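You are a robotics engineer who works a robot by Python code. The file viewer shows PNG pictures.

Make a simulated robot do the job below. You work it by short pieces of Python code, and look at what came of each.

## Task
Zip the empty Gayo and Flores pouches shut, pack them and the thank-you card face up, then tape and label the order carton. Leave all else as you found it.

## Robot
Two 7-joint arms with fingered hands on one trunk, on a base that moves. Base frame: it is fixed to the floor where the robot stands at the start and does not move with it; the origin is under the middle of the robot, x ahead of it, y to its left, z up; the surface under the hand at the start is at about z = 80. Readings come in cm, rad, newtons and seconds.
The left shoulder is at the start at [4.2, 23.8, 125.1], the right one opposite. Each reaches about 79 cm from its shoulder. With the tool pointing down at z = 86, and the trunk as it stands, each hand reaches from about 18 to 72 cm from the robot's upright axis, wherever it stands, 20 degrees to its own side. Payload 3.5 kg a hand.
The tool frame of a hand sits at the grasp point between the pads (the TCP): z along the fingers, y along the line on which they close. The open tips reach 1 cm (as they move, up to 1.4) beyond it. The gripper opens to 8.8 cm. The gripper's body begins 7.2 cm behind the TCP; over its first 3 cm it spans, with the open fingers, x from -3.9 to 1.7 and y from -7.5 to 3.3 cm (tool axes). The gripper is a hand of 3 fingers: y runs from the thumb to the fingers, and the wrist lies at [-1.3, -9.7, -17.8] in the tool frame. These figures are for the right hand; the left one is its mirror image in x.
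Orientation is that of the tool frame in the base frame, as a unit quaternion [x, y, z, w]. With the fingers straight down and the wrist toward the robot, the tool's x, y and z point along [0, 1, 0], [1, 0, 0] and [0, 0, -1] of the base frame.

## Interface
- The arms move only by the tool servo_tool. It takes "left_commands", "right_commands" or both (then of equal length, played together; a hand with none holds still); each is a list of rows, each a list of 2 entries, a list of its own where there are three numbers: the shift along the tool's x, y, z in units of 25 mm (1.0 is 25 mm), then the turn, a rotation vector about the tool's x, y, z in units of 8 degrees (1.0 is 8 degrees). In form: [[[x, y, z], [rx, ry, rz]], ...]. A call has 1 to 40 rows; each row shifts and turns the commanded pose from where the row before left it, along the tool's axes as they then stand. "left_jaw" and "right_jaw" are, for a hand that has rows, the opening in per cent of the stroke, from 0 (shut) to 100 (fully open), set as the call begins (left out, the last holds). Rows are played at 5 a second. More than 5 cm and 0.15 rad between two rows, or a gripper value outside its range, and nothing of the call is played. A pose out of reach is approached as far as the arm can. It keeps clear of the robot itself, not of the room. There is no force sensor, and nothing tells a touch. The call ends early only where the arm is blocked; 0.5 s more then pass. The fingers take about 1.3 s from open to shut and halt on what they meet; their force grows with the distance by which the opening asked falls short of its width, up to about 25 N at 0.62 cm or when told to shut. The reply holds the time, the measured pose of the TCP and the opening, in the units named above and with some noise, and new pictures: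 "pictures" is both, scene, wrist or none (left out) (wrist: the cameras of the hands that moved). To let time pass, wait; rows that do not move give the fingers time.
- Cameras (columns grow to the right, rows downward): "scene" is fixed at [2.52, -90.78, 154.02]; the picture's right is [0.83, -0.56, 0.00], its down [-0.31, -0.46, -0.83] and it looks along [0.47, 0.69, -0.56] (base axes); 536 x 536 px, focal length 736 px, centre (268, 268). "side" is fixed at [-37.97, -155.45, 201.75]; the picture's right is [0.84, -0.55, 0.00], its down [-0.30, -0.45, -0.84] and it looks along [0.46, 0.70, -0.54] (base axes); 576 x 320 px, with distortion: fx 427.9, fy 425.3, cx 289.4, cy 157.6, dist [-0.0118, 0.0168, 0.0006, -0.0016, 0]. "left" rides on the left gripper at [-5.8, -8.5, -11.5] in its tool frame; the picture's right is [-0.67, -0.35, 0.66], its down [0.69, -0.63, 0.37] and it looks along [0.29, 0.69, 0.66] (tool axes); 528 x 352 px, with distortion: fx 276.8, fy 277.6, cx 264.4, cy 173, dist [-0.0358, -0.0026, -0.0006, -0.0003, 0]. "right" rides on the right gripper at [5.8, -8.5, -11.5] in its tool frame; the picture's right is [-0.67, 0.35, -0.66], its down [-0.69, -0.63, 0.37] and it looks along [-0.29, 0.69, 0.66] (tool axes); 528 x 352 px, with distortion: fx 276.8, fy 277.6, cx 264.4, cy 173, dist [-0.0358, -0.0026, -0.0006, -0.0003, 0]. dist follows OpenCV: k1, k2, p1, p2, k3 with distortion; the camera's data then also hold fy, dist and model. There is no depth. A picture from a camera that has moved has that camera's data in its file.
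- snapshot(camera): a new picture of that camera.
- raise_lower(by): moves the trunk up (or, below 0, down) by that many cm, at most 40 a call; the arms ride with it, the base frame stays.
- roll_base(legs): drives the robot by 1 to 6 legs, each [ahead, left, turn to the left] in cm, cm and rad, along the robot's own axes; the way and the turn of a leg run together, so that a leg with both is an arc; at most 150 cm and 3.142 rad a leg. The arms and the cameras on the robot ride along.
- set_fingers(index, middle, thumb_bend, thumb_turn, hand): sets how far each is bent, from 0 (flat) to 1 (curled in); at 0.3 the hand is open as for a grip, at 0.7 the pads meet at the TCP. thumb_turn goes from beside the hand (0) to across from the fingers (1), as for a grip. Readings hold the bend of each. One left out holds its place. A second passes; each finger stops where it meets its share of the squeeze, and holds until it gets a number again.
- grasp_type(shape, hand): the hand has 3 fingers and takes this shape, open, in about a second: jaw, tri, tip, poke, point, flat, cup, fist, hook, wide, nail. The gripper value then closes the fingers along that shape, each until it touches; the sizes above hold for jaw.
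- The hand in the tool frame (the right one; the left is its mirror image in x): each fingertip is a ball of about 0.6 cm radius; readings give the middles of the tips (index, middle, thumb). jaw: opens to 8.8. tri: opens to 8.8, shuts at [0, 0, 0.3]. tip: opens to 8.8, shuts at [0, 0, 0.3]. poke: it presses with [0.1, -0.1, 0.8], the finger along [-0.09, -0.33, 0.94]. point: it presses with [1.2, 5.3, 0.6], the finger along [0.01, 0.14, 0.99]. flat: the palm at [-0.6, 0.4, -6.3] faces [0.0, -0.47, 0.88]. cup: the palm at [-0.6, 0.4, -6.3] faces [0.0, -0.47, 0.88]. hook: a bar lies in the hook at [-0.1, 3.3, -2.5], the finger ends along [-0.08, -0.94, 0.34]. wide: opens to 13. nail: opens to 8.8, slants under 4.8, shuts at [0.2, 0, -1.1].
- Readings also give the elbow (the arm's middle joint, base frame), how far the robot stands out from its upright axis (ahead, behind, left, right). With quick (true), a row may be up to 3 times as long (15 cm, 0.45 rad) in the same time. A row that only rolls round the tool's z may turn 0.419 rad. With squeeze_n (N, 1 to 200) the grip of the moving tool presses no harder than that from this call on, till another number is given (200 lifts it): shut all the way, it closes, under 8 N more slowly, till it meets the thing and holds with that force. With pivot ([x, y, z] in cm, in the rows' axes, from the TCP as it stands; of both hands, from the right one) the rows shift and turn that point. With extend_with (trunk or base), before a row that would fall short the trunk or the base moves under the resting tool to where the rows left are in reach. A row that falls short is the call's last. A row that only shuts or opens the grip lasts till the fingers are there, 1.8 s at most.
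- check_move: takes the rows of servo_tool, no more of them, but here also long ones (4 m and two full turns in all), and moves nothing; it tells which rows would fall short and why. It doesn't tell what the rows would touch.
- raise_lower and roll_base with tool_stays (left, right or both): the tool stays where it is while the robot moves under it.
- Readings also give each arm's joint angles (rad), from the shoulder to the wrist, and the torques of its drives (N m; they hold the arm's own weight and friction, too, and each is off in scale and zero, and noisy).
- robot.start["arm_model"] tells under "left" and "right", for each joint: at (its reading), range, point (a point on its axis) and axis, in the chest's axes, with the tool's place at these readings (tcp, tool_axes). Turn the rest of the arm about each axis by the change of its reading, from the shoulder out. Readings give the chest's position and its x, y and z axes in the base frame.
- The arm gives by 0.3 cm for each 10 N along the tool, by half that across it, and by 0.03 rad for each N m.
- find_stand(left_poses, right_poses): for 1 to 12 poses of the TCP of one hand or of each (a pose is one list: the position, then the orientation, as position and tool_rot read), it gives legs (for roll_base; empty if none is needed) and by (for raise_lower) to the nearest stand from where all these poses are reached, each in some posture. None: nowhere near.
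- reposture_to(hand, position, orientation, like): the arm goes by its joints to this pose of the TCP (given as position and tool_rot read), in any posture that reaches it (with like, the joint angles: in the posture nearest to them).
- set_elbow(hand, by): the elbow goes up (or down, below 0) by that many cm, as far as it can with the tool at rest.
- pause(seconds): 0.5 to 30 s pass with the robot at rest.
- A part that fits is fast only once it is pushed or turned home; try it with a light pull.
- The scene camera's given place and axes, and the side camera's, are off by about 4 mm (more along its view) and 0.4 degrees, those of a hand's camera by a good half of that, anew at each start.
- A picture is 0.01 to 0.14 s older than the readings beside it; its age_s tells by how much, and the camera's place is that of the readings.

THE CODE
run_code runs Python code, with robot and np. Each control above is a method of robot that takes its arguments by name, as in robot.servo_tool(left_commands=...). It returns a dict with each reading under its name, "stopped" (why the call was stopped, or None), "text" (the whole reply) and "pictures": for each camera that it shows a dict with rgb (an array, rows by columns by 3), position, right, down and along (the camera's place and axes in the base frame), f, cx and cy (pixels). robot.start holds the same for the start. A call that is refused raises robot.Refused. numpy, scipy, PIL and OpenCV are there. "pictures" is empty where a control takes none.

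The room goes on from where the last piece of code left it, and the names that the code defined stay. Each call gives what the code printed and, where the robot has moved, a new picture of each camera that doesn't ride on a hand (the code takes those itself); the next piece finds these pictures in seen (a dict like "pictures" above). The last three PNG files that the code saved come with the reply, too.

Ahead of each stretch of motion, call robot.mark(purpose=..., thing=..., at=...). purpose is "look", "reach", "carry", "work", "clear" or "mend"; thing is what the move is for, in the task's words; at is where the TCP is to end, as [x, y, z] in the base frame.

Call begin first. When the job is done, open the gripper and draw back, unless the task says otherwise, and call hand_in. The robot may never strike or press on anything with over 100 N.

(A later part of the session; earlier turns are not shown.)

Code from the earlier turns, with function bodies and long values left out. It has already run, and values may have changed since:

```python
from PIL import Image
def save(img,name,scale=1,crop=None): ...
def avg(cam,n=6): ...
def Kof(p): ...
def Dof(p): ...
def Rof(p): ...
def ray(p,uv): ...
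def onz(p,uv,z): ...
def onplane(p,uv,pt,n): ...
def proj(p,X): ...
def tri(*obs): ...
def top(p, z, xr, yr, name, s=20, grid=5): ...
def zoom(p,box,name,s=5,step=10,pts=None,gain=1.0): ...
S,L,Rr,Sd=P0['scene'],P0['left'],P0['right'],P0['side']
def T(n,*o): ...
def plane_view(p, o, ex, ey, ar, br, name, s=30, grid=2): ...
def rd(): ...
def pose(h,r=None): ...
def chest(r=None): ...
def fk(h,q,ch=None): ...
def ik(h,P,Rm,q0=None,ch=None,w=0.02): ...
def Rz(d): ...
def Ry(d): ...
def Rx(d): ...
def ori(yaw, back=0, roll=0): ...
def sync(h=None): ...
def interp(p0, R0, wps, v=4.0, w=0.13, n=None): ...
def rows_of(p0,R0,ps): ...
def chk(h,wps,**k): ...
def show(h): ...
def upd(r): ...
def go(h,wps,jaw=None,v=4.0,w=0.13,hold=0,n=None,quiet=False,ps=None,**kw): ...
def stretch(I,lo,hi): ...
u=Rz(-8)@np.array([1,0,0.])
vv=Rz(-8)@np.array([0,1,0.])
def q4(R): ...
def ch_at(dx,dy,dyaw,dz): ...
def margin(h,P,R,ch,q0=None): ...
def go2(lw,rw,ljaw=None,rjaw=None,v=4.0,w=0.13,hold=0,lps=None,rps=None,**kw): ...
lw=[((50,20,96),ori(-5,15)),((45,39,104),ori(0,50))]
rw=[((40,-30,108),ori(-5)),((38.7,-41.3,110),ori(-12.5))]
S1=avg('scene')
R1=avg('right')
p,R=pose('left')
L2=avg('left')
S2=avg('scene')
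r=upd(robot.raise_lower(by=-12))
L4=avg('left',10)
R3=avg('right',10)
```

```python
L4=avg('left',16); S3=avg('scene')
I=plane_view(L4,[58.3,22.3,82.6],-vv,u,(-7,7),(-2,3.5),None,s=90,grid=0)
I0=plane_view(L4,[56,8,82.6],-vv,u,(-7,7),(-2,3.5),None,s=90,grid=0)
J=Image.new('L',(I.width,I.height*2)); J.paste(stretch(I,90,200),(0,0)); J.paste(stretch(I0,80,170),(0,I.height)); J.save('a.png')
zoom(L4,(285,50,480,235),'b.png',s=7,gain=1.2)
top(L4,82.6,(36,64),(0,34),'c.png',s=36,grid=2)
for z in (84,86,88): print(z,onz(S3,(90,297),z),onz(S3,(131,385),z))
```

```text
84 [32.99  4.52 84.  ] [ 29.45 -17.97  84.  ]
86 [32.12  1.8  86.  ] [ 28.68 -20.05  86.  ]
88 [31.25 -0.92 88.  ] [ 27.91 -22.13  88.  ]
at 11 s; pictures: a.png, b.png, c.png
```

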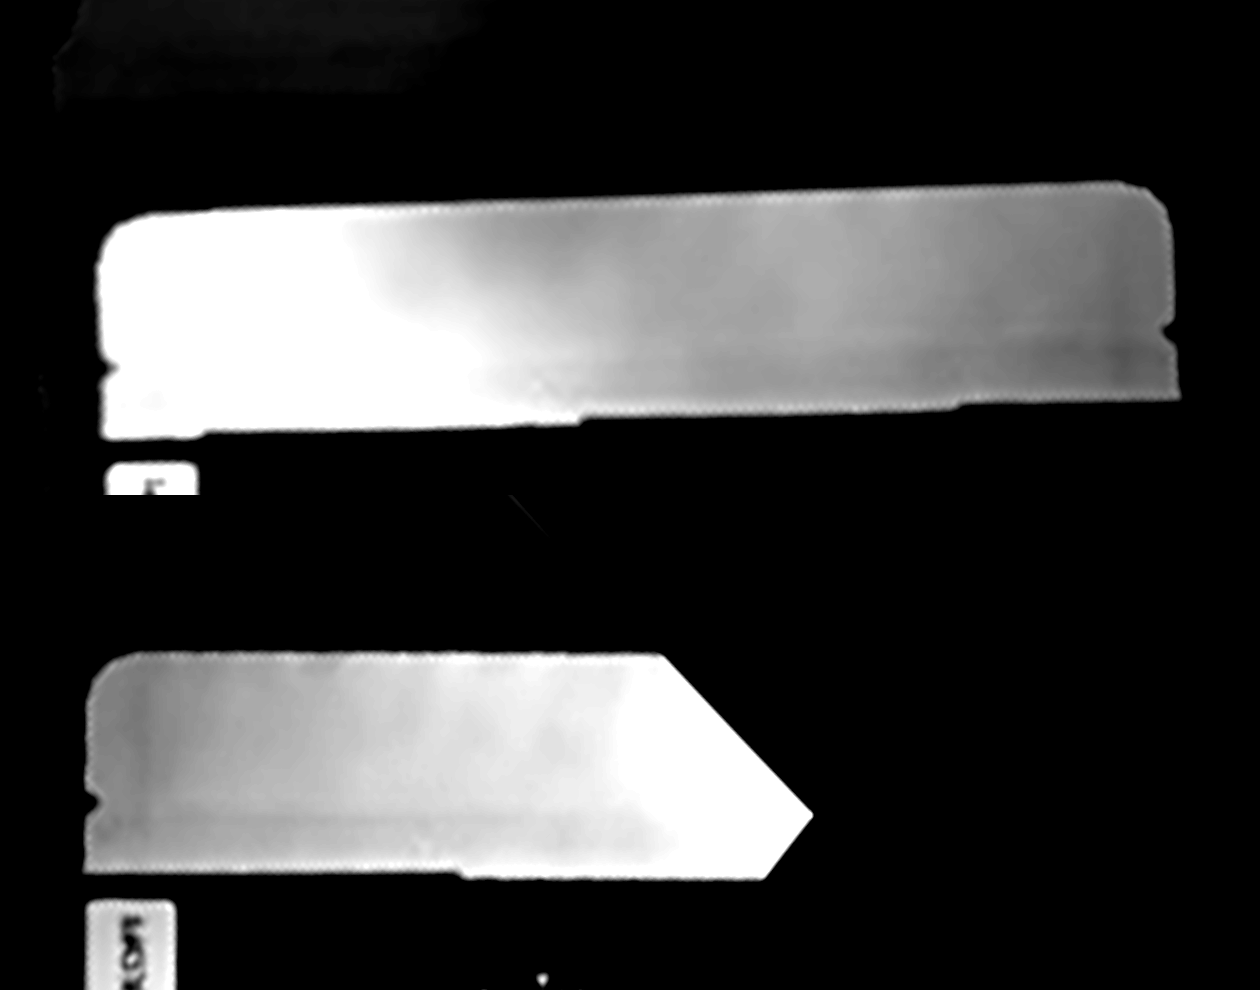

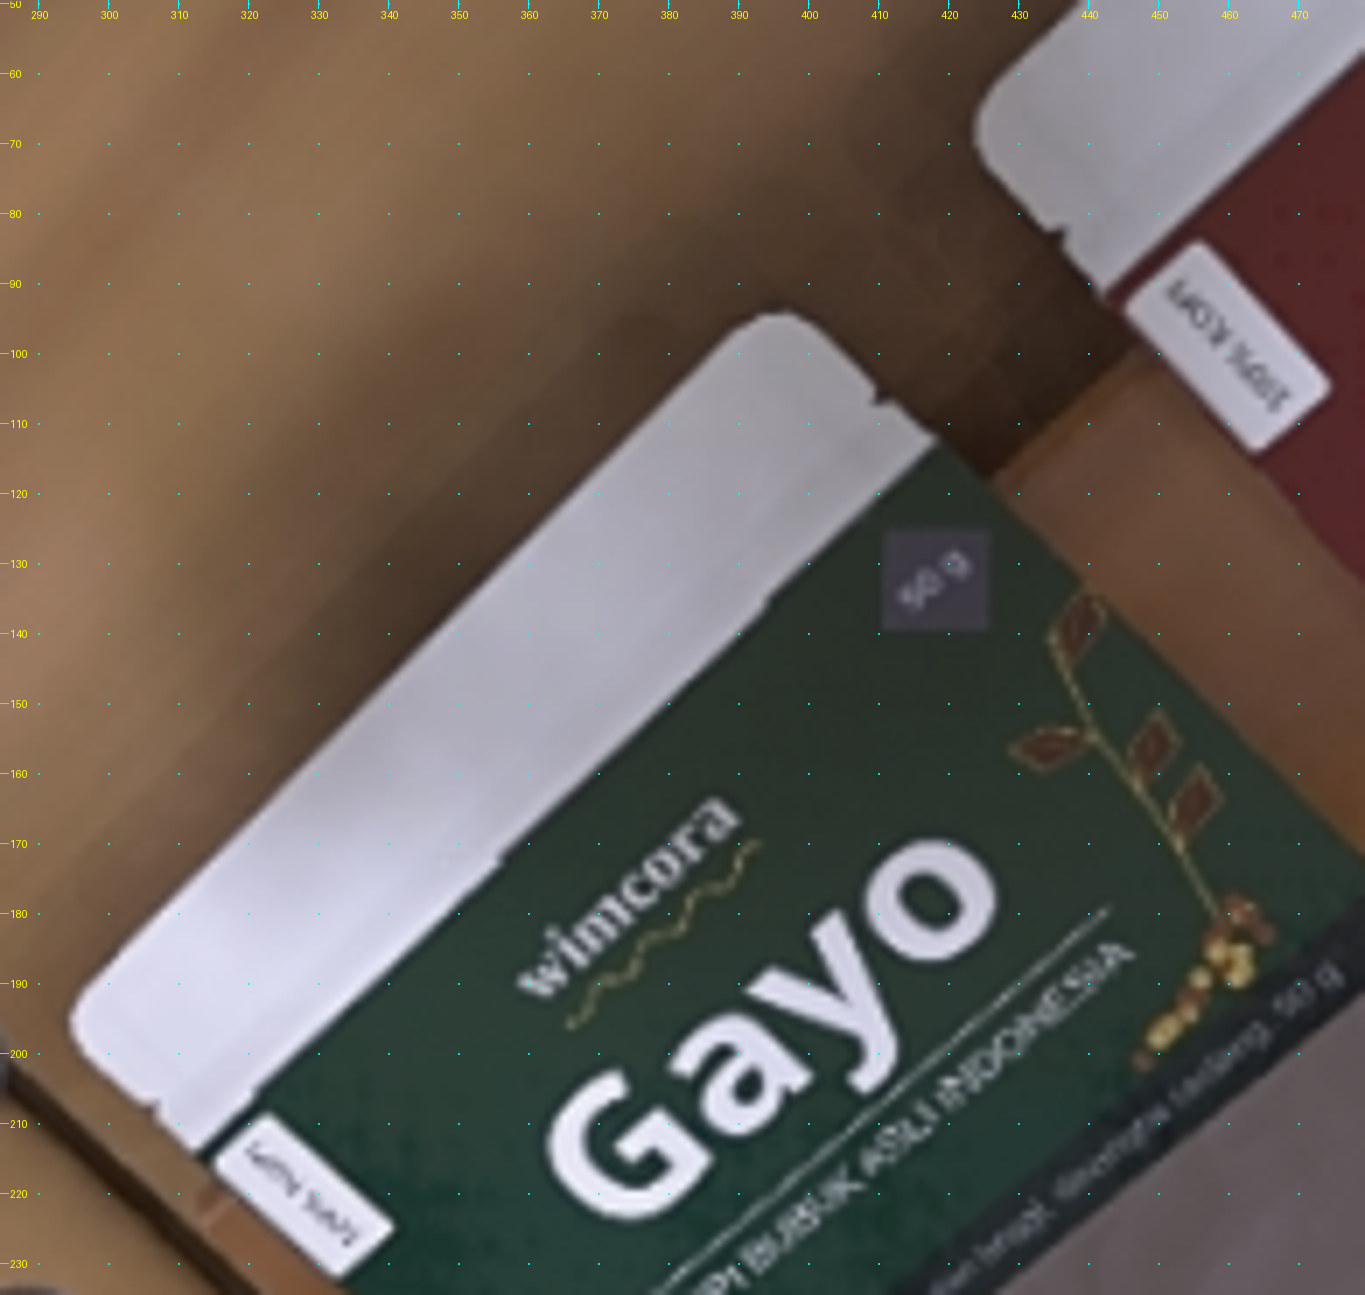

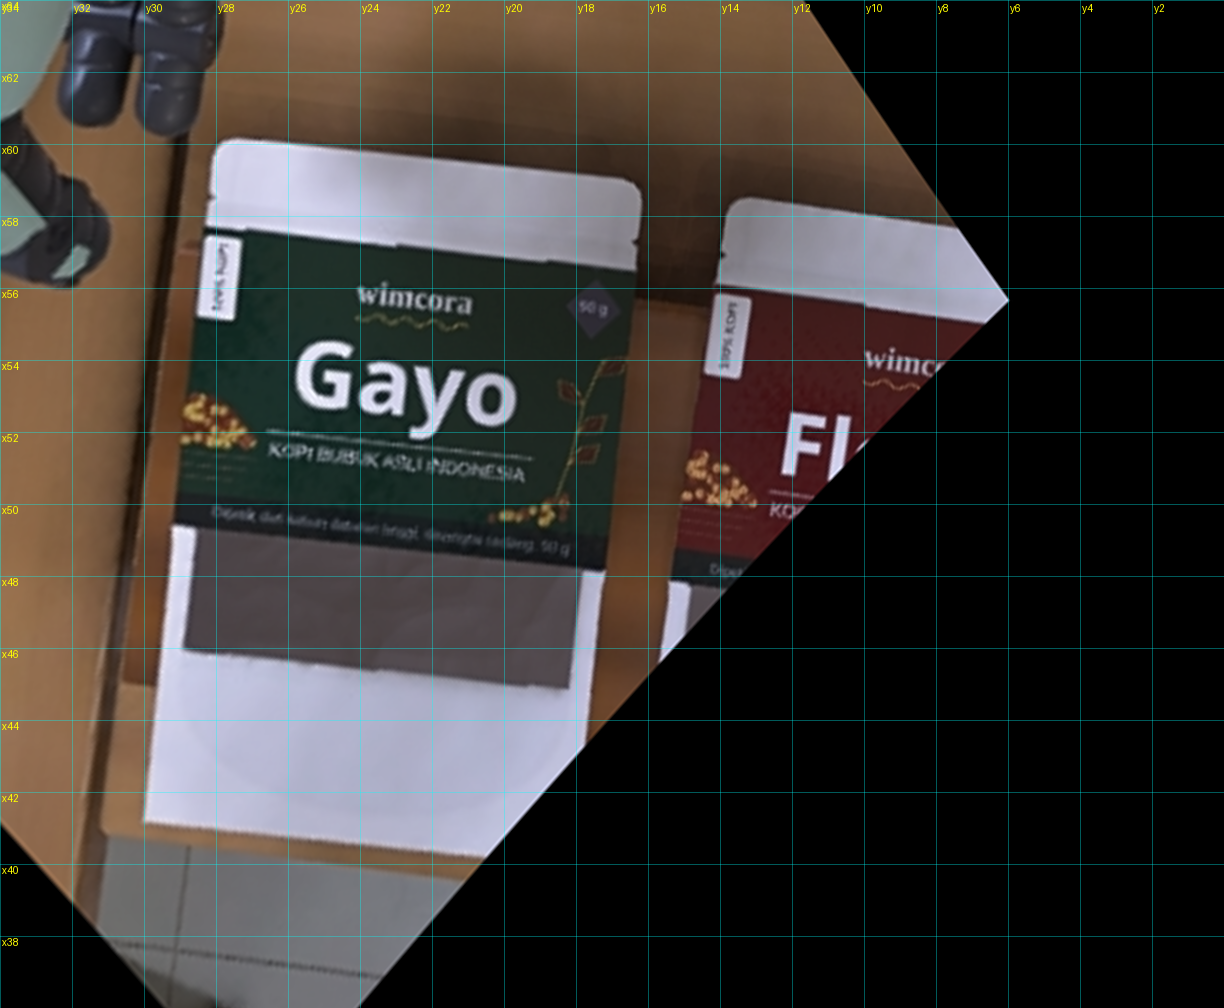

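```python
gL=onz(L4,(312.5,214.3),82.6); gR=onz(L4,(418.5,112.3),82.6); print(gL,gR,np.linalg.norm(gL-gR))
gv=(gL-gR)/np.linalg.norm(gL-gR); gu=np.cross(gv,[0,0,1.]); gyaw=np.degrees(np.arctan2(gu[1],gu[0])); gC=(gL+gR)/2; print(gyaw,gC)
tgt=gC+gv*4.5+gu*6.0; tgt[2]=83.6; print(tgt)
chk('left',[(tgt,ori(gyaw,55))])
go('left',[(tgt,ori(gyaw,55))],v=2.5)
L5=avg('left',16)
save(L5['rgb'],'a.png',2.5)
I=plane_view(L5,gC,-gv,gu,(-7,7),(-4,4),'b.png',s=90,grid=0)
```

```text
[57.71 28.3  82.6 ] [56.48 16.33 82.6 ] 12.030439229065948
-5.901381441202402 [57.09 22.32 82.6 ]
[63.53 26.17 83.6 ]
every row is in reach
left fingertips at the last pose, as now bent (base frame): [[64.3, 25.6, 82.1], [64.3, 27.0, 82.0], [62.7, 26.2, 84.6]]
left t 12.5 pos [63.82 26.11 83.44] err [ 0.29 -0.06 -0.16] rot err deg [-0.1  -0.05  0.11] w 1.85 bend [0.62, 0.62, 0.61, 1.0] tips [[-0.48, 1.42, 0.36], [0.92, 1.48, 0.4], [0.06, -1.55, 0.19]] 
  q [1.183, 1.152, -1.154, 1.213, 2.293, -2.002, 0.988] tq [12.09, 8.85, 4.65, 0.26, 0.02, 0.0, 0.05] elbow [46.22, 35.66, 108.57] stopped None
at 13 s; pictures: scene, side, a.png, b.png
```

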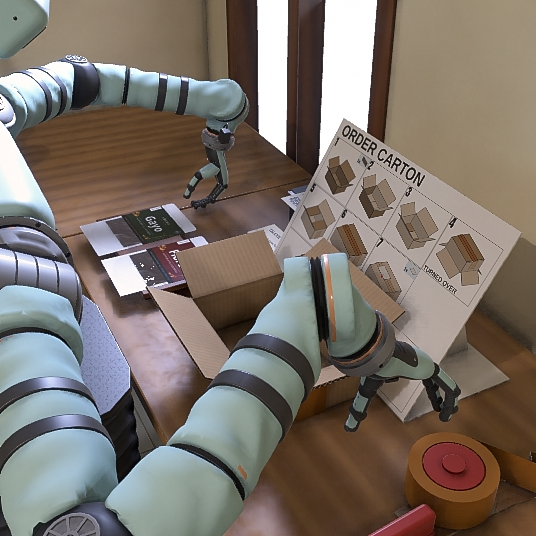

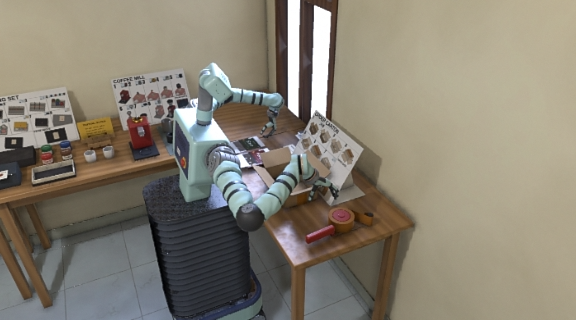

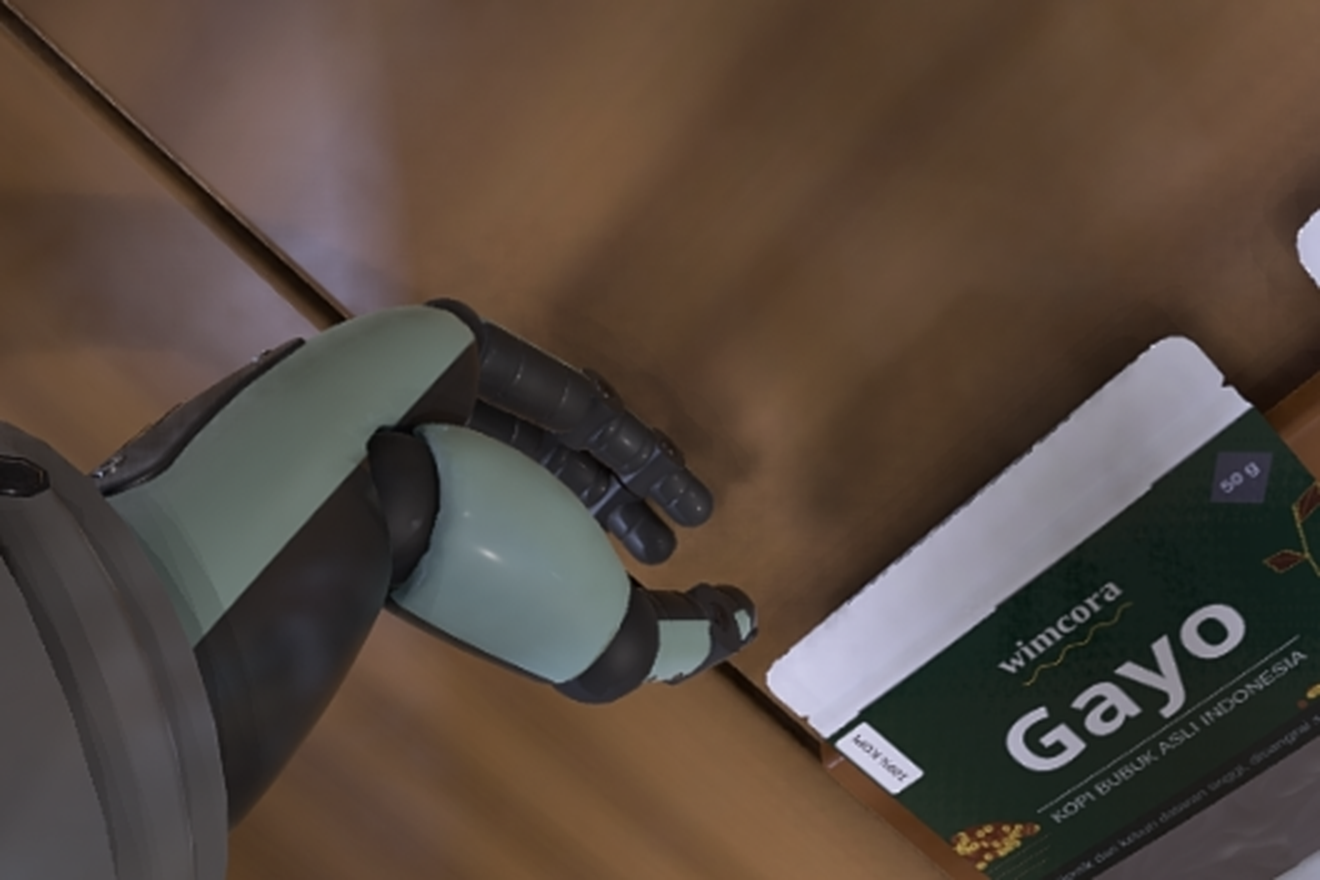

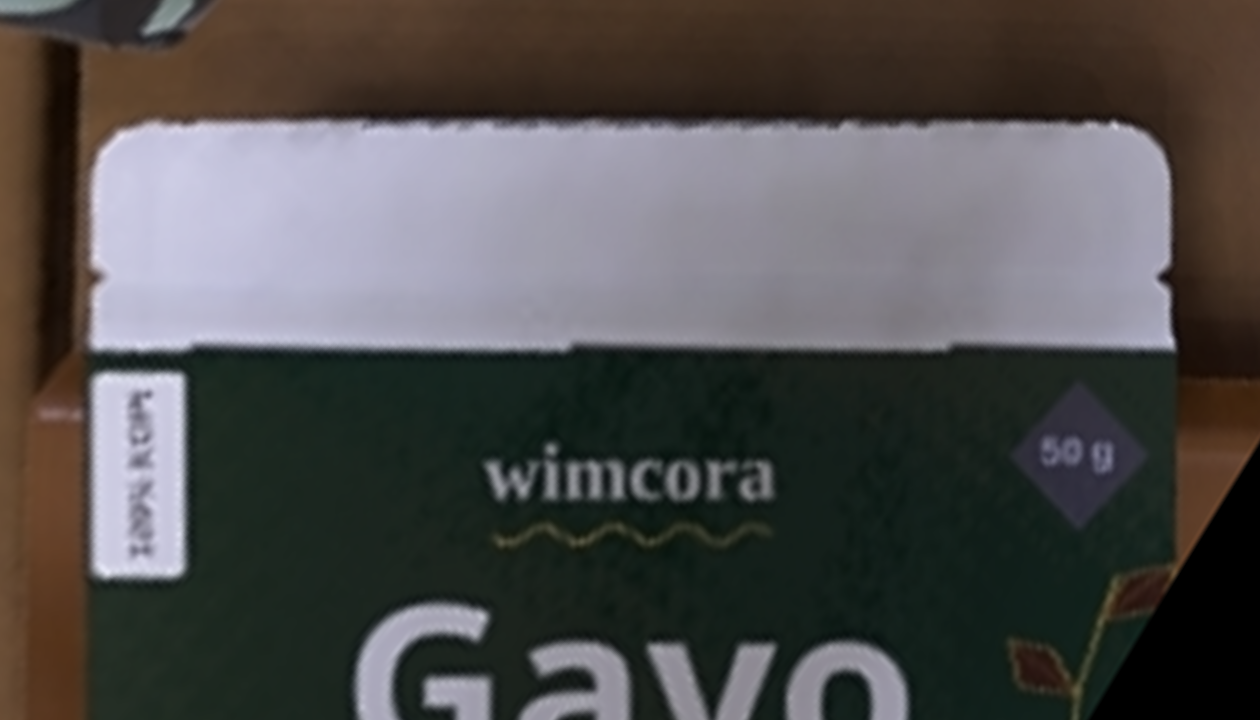

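```python
zoom(L5,(300,125,420,310),'a.png',s=8,gain=1.3)
zoom(L5,(400,120,528,230),'b.png',s=10,gain=1.3)
S4=avg('scene'); p,R=pose('left')
plane_view(S4,[p[0],p[1],80],gu,[0,0,1],(-10,10),(-2,12),'c.png',s=60,grid=1)
```

```text
at 13 s; pictures: a.png, b.png, c.png
```

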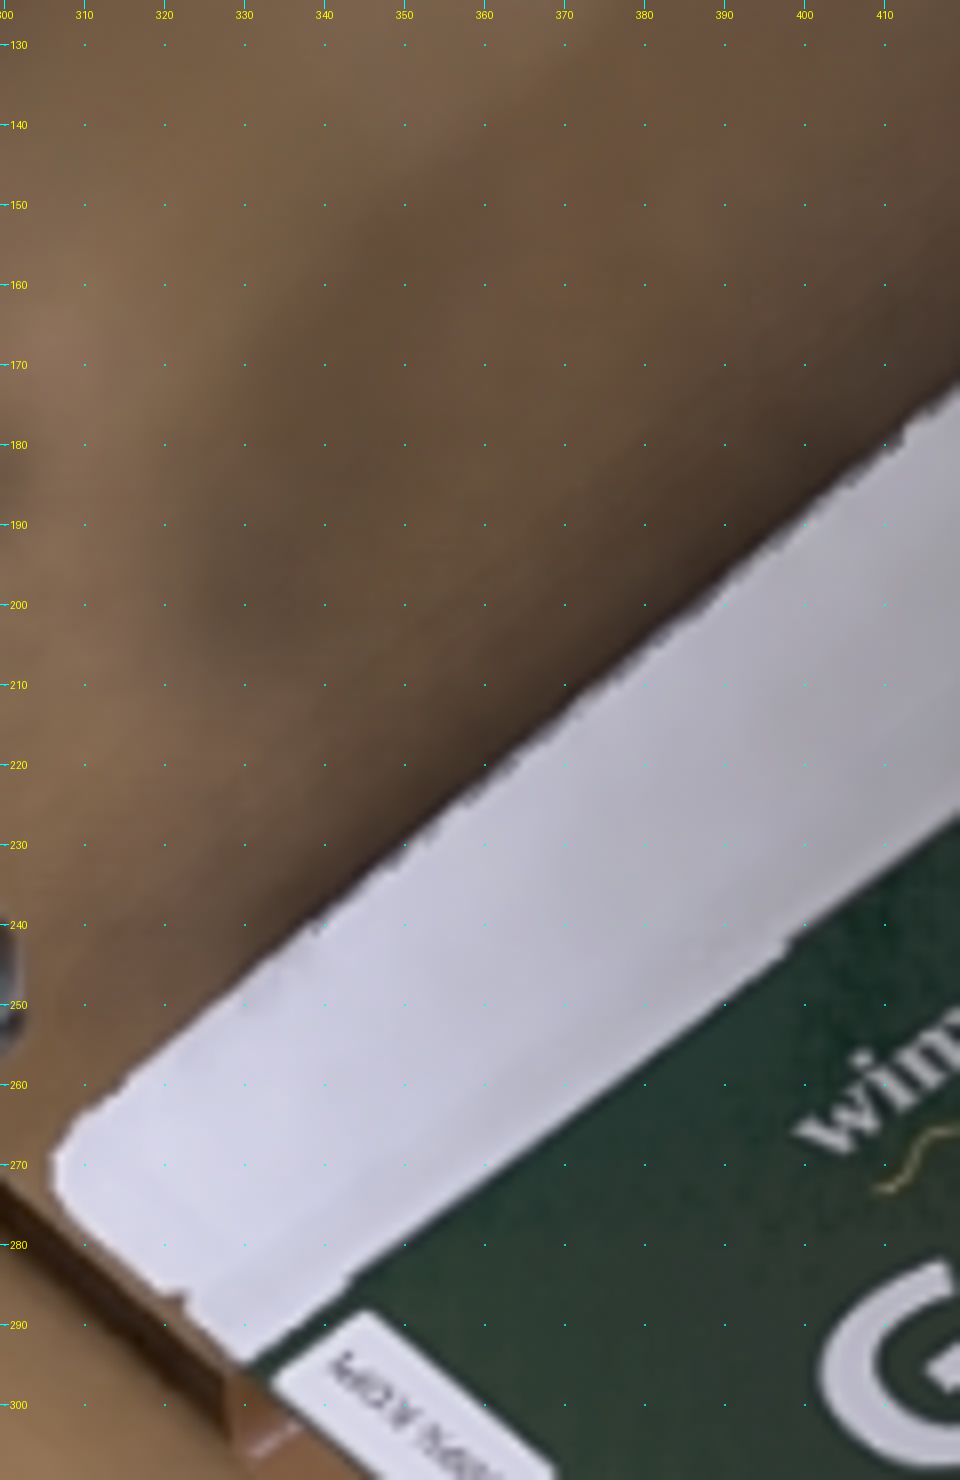

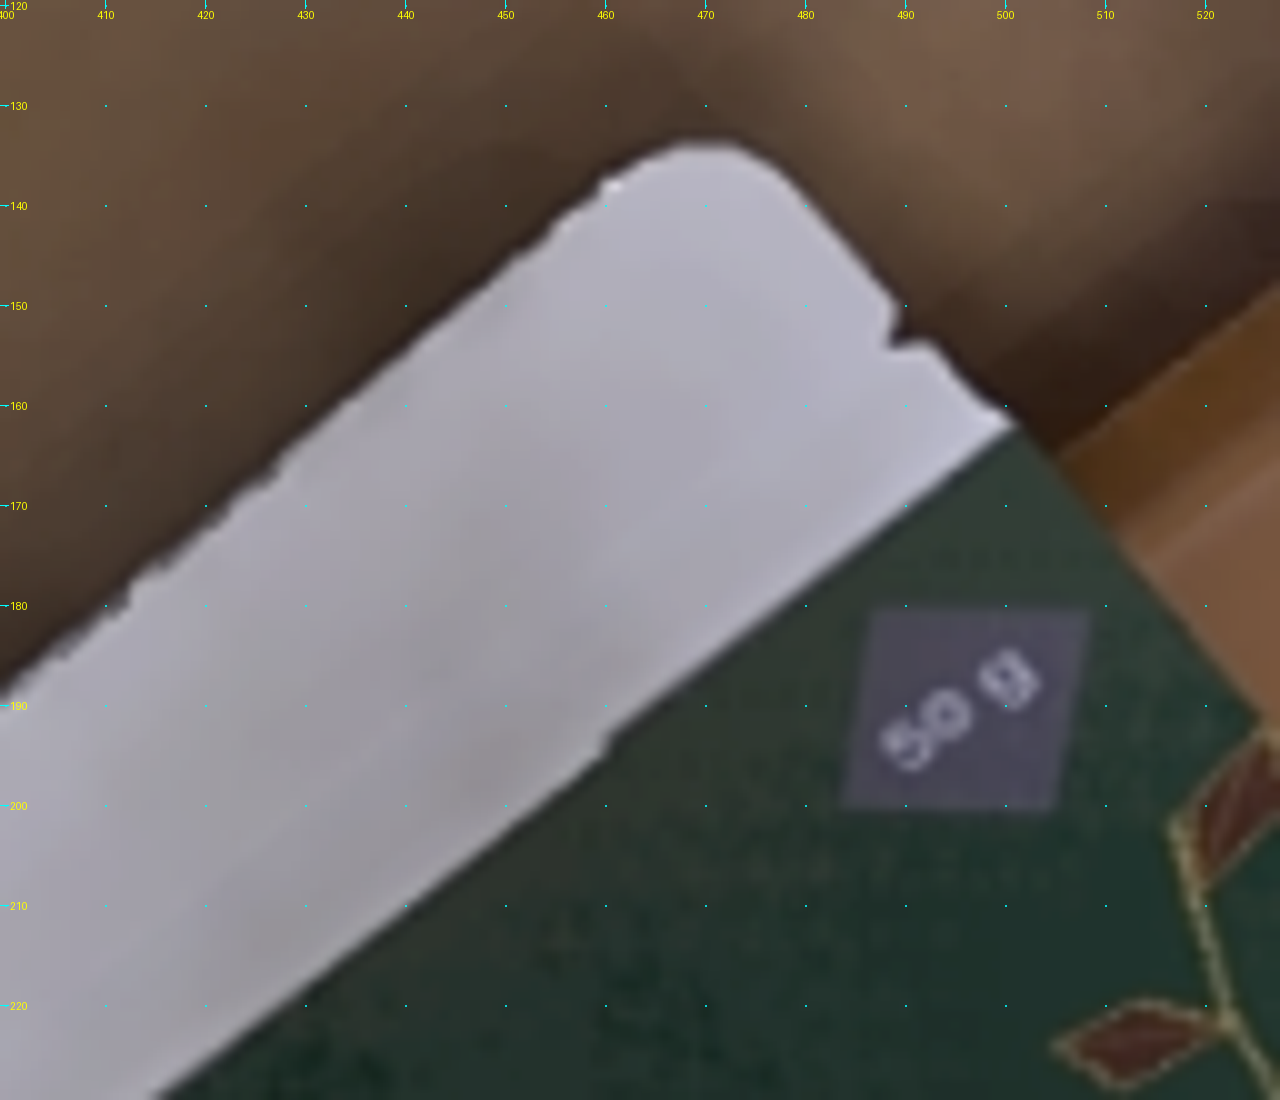

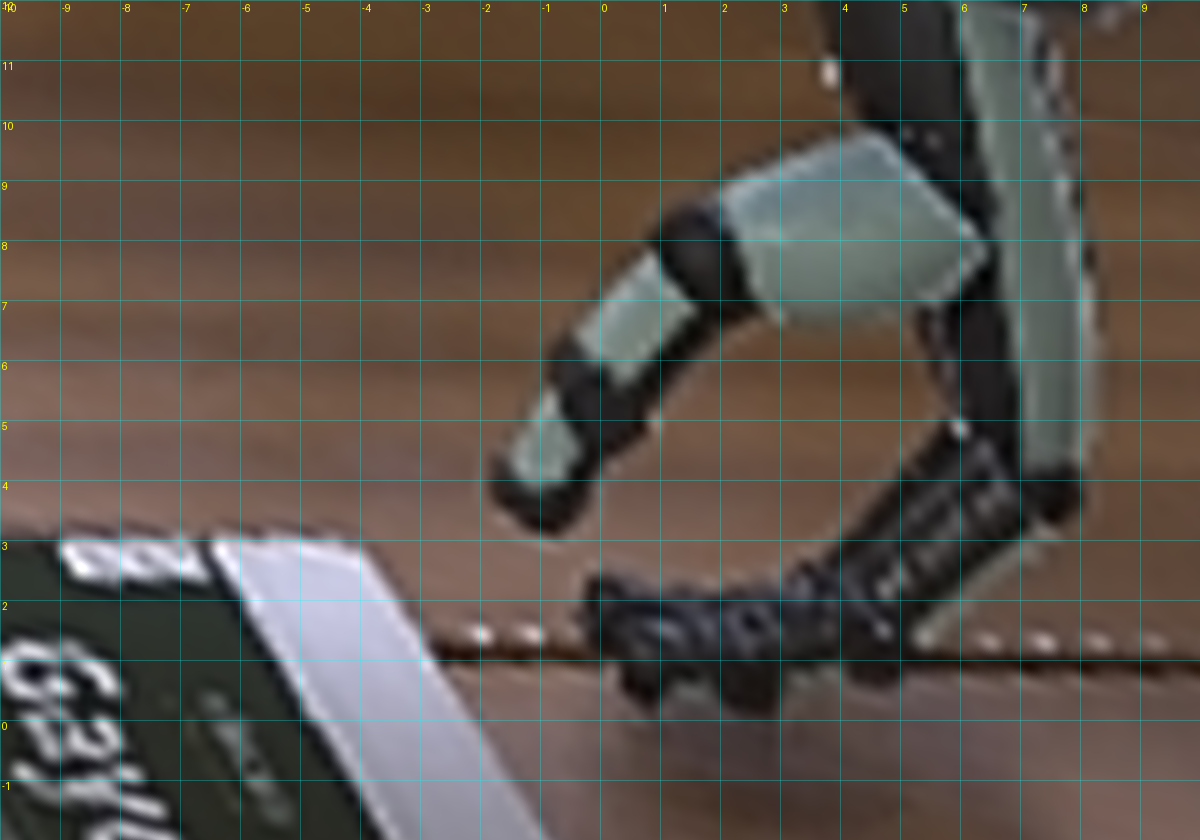

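```python
def tips(h,r=None):
    r=r or rd(); p,R=pose(h,r); return np.array([p+R@np.array(t) for t in r[h+'_fingertips']])
print(tips('left'),proj(L5,tips('left')),L5['position'])
zoom(L5,(225,165,325,275),'a.png',s=10,gain=1.8,pts=tips('left'))
T('g white L',(L4,(312.5,214.3)),(L5,(330,295)))
T('g white R',(L4,(418.5,112.3)),(L5,(501.3,162)))
T('g notch L',(L4,(307.3,206.7)),(L5,(322.7,286)))
T('g notch R',(L4,(409.3,107.3)),(L5,(488.3,154.3)))
T('g step mid',(L4,(355.7,172.5)),(L5,(398,242.7)))
T('g diamond',(L4,(410.5,139.7)),(L5,(483.5,200.3)))
T('rack FL',(L4,(313.5,224.3)),(L5,(330.5,306.5)))
T('g white R (L,L5)',(L,(359,299)),(L5,(501.3,162)))
T('g white L (L,L5)',(L,(286.3,338)),(L5,(330,295)))
T('g white R (S,L5)',(S2,(184.5,233)),(L5,(501.3,162)))
```

```text
[[64.29 25.58 82.07]
 [64.43 26.97 82.  ]
 [62.79 26.28 84.6 ]] [[274.73 202.17]
 [259.07 216.84]
 [286.99 248.41]] [67.6  19.81 97.06]
g white L [57.66 28.39 82.36] [0.02 0.02]
g white R [56.42 16.26 82.42] [0.04 0.04]
g notch L [58.5  28.09 82.43] [0.04 0.04]
g notch R [57.23 16.38 82.35] [0.03 0.03]
g step mid [57.12 23.02 82.34] [0.02 0.02]
g diamond [55.44 18.25 82.39] [0.03 0.03]
rack FL [56.95 29.15 82.25] [0.01 0.01]
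g white R (L,L5) [56.81 16.31 82.89] [0.03 0.03]
g white L (L,L5) [58.1  28.07 83.05] [0.06 0.06]
g white R (S,L5) [56.47 16.12 82.29] [0.15 0.15]
at 13 s; pictures: a.png
```

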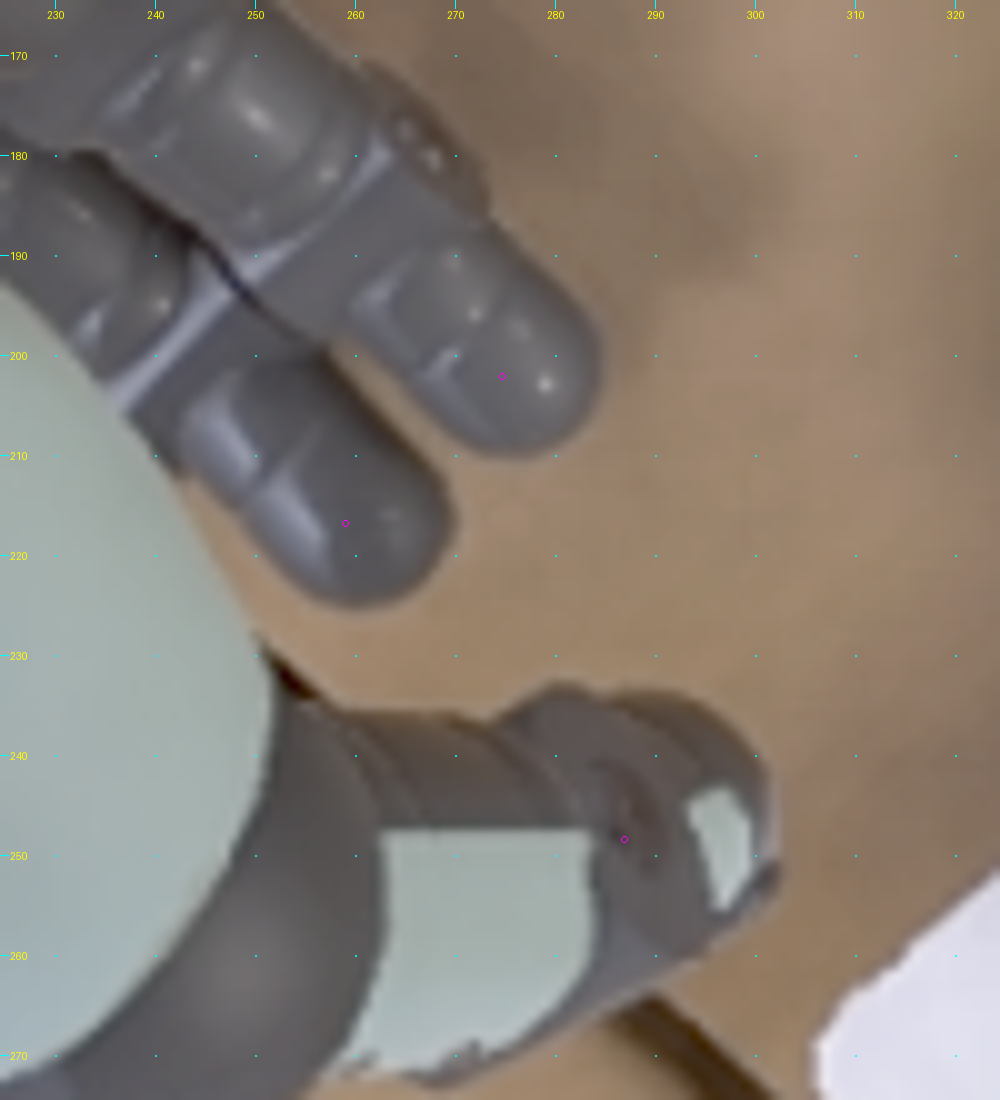

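```python
gL=onz(L5,(330,295),82.45); gR=onz(L5,(501.3,162),82.45)
gv=(gL-gR)/np.linalg.norm(gL-gR); gu=np.cross(gv,[0,0,1.]); gyaw=np.degrees(np.arctan2(gu[1],gu[0])); gC=(gL+gR)/2; print(gyaw,gC,np.linalg.norm(gL-gR))
sync('left')
RZ=ori(gyaw,55)
ANV=np.array([0.06,1.45,0.38])  # tool point between the finger tips, opposite the thumb
def zip_tcp(C,uu,vv_,v,du=0.2,z=81.6,R=None):
    R=RZ if R is None else R
    q=C+vv_*v+uu*du; q[2]=z; return q-R@ANV
t0=zip_tcp(gC,gu,gv,4.7)
robot.mark(purpose='reach',thing='Gayo pouch zip',at=t0.tolist())
go('left',[(t0+gu*4.5,RZ,1.5),(t0,RZ,1.2)])
print(tips('left'))
L6=avg('left'); save(L6['rgb'],'a.png',2.5)
S4=avg('scene'); p,R=pose('left')
plane_view(S4,[p[0],p[1],80],gu,[0,0,1],(-10,10),(-2,12),'c.png',s=60,grid=1)
```

```text
-6.0185833329684035 [57.09 22.29 82.45] 12.191191553217594
left t 14.1 pos [57.16 26.93 82.95] err [-0.09 -0.01 -0.06] rot err deg [-0.11 -0.2   0.22] w 1.85 bend [0.62, 0.62, 0.61, 1.0] tips [[-0.48, 1.42, 0.36], [0.92, 1.48, 0.4], [0.06, -1.55, 0.19]] 
  q [1.059, 1.349, -1.138, 1.567, 2.257, -1.868, 1.058] tq [10.41, 8.35, 4.97, -0.05, 0.13, -0.06, 0.0] elbow [41.76, 39.83, 109.94] stopped None
[[57.63 26.4  81.58]
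 [57.78 27.79 81.51]
 [56.12 27.1  84.11]]
at 14 s; pictures: scene, side, a.png, c.png
```

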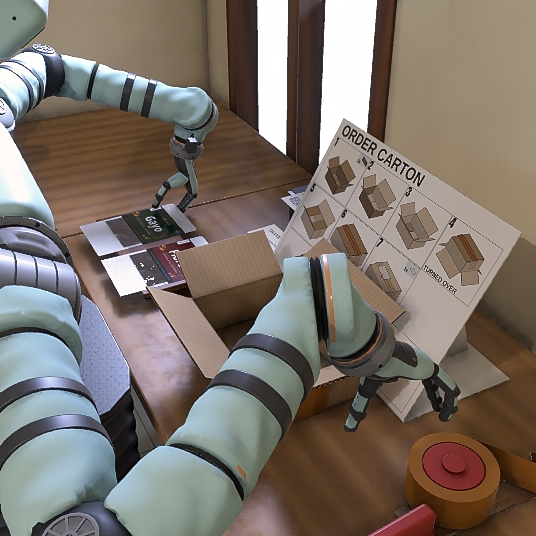

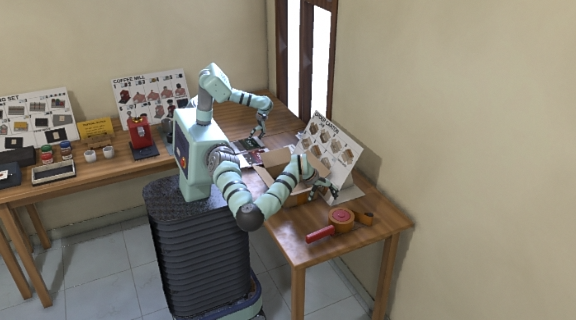

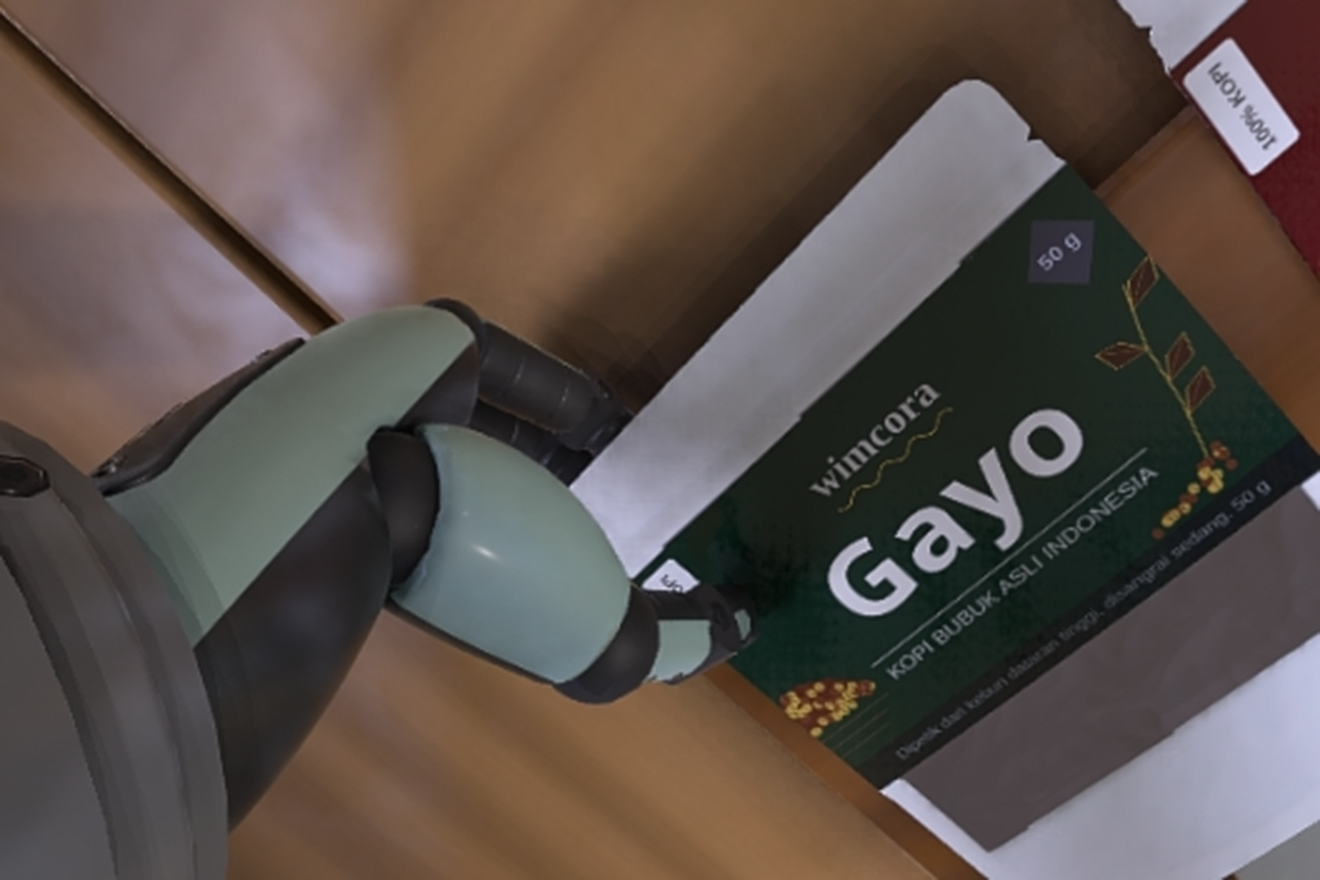

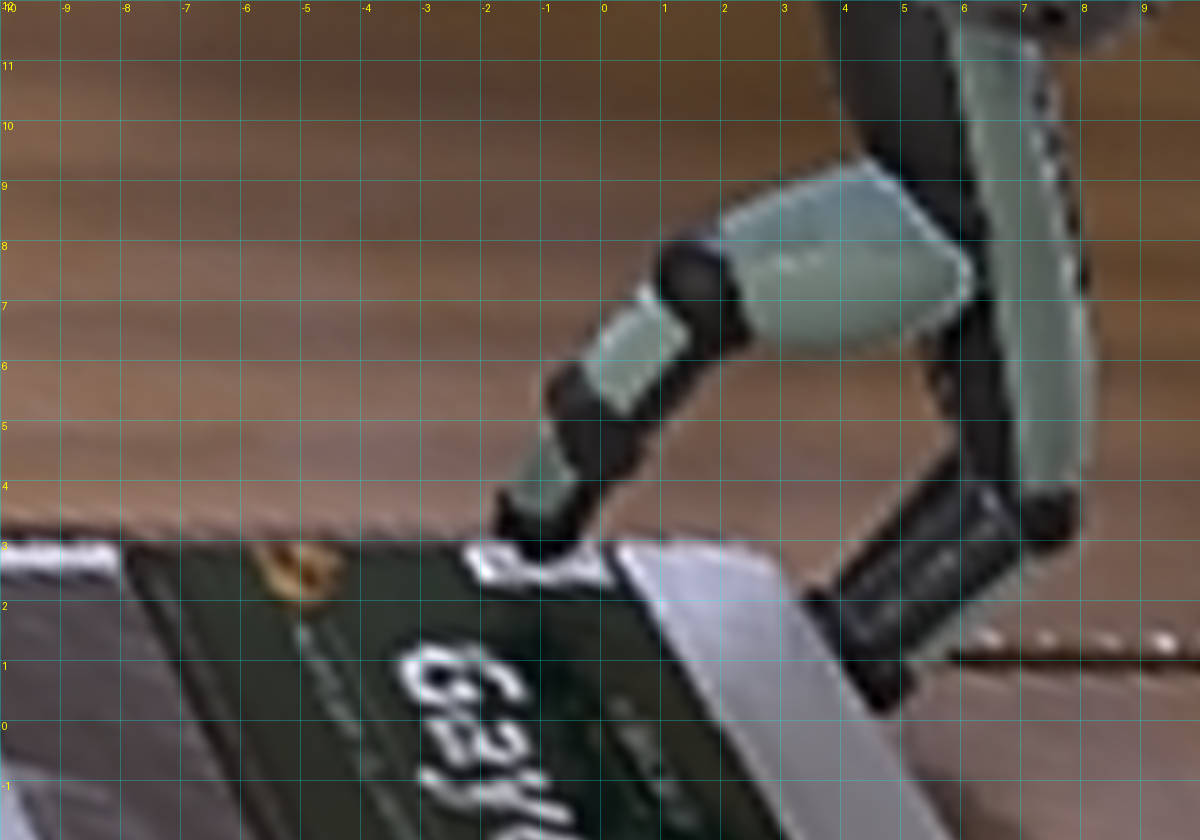

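```python
def fing(h,**k):
    r=upd(robot.set_fingers(hand=h,**k)); print(h,'t',r['time_s'],'bend',r[h+'_bend'],'w',r[h+'_width'],'tips',r[h+'_fingertips'],r['stopped']); return r
def inframe(X,C,uu,vv_): return np.stack([(X-C)@uu,(X-C)@vv_,X[...,2]],-1)
robot.mark(purpose='work',thing='Gayo pouch zip',at=t0.tolist())
fing('left',index=0.64,middle=0.64,thumb_bend=0.88)
print(inframe(tips('left'),gC,gu,gv)); print(rd()['text'][:600])
L7=avg('left'); save(L7['rgb'],'a.png',2.5)
S4=avg('scene'); p,R=pose('left')
plane_view(S4,[p[0],p[1],80],gu,[0,0,1],(-20,10),(-6,12),'c.png',s=45,grid=1)
```

```text
left t 15.4 bend [0.55, 0.61, 0.79, 1.0] w 0.0 tips [[-0.42, 2.15, 0.49], [0.92, 1.48, 0.4], [-0.63, 1.26, -0.63]] None
[[ 0.43  4.19 80.94]
 [ 0.11  5.53 81.54]
 [ 0.83  3.98 82.31]]
time_s: 15.4
left_position: [57.16, 26.92, 82.98]
left_tool_rot: [0.659, 0.595, -0.309, -0.342]
left_width: 0.0
left_shape: fingers
left_bend: [0.55, 0.61, 0.79, 1.0]
left_fingertips: [[-0.42, 2.15, 0.49], [0.92, 1.48, 0.4], [-0.63, 1.26, -0.63]]
left_joint angles: [1.059, 1.349, -1.14, 1.567, 2.26, -1.869, 1.058]
left_joint torques: [9.81, 8.21, 4.75, 0.02, 0.06, -0.08, -0.02]
left_elbow: [41.56, 39.93, 110.06]
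right_position: [44.98, -52.14, 98.18]
right_tool_rot: [0.82, 0.573, -0.001, 0.0]
right_width: 8.75
right_shape: jaw
right_bend: [0.3, 0.3, 0.3, 0.97]
right_fingertips: [[0.46, 4.93, 0
at 17 s; pictures: scene, side, a.png, c.png
```

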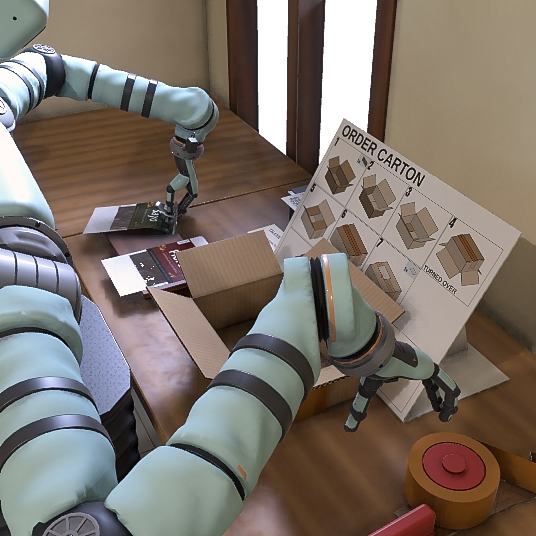

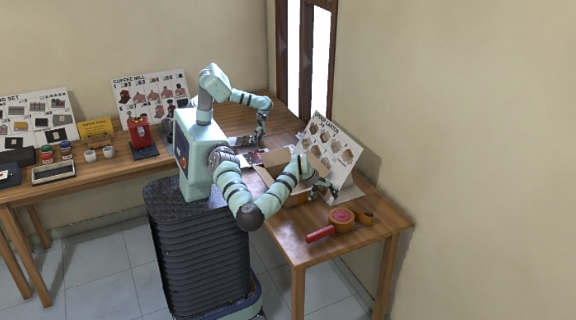

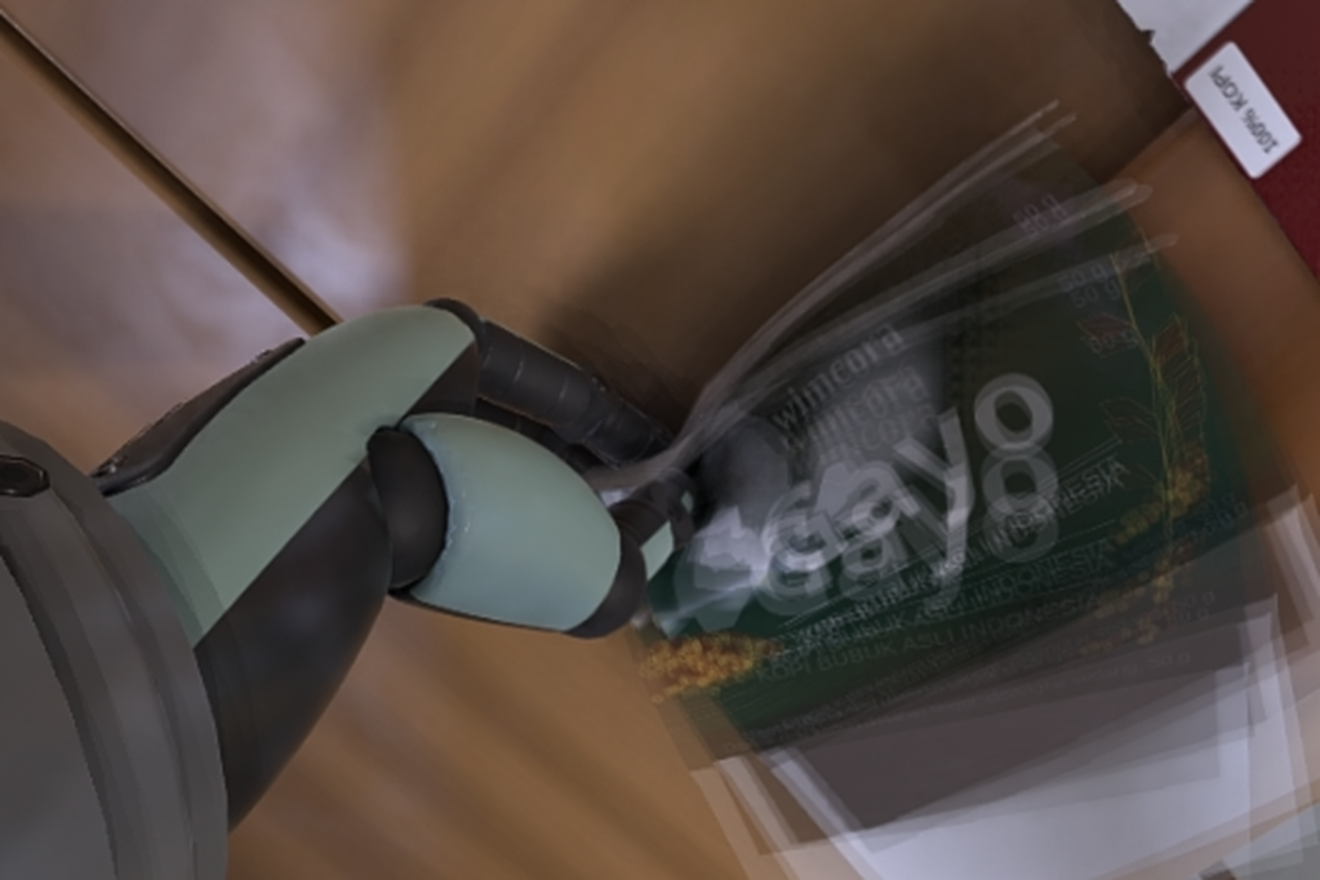

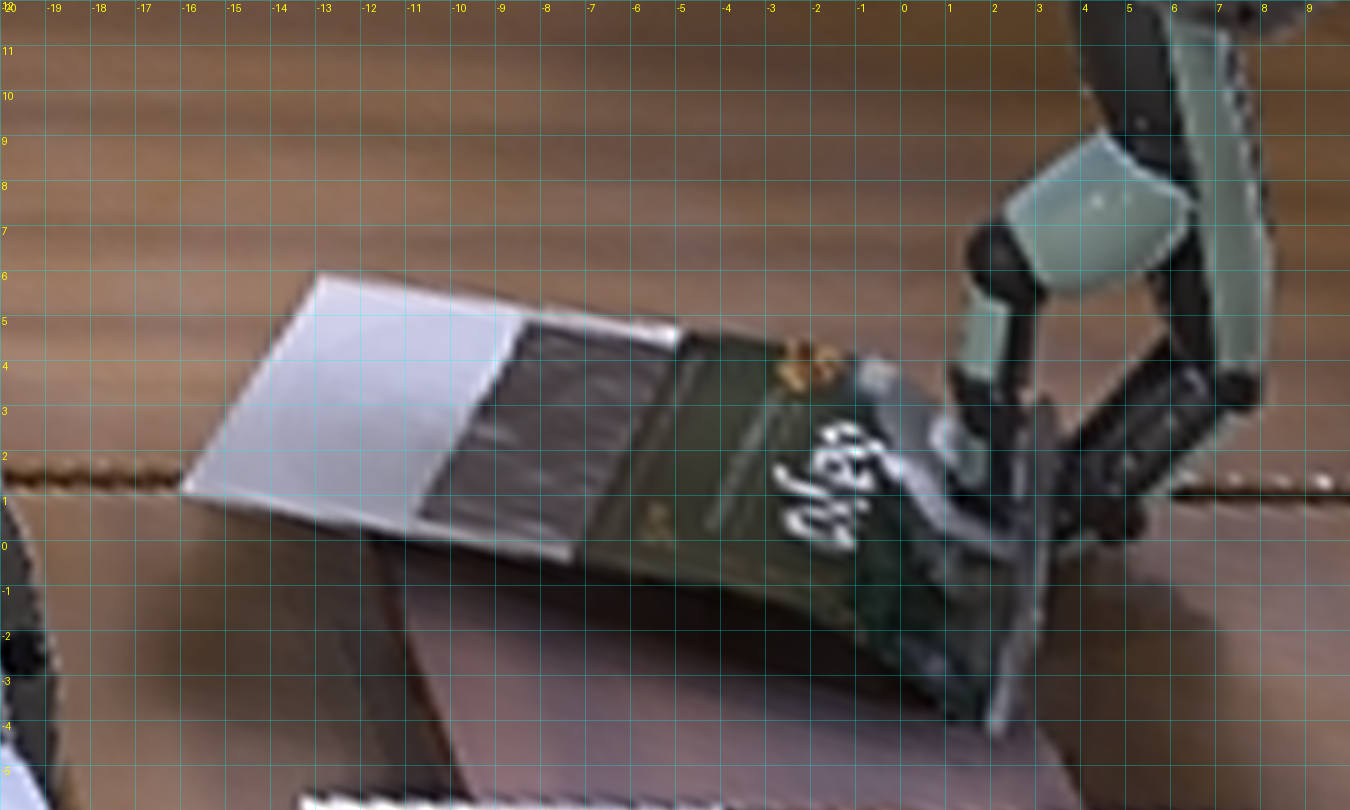

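```python
a=robot.snapshot(camera='left'); L7=a['pictures']['left']; print(a['time_s']); save(L7['rgb'],'a.png',2.5)
S4=robot.snapshot(camera='scene')['pictures']['scene']
zoom(S4,(70,150,230,300),'b.png',s=7)
print(a['text'][:500])
```

```text
Traceback (most recent call last):
  File "code25", line 2, in <module>
    a=robot.snapshot(camera='left'); L7=a['pictures']['left']; print(a['time_s']); save(L7['rgb'],'a.png',2.5)
                                                                     ~^^^^^^^^^^
KeyError: 'time_s'
at 20 s; pictures: none, as the robot has not moved
```

```python
def snap(c): return robot.snapshot(camera=c)['pictures'][c]
L7=snap('left'); save(L7['rgb'],'a.png',2.5)
S4=snap('scene')
zoom(S4,(70,150,230,300),'b.png',s=7)
```

```text
at 23 s; pictures: a.png, b.png
```

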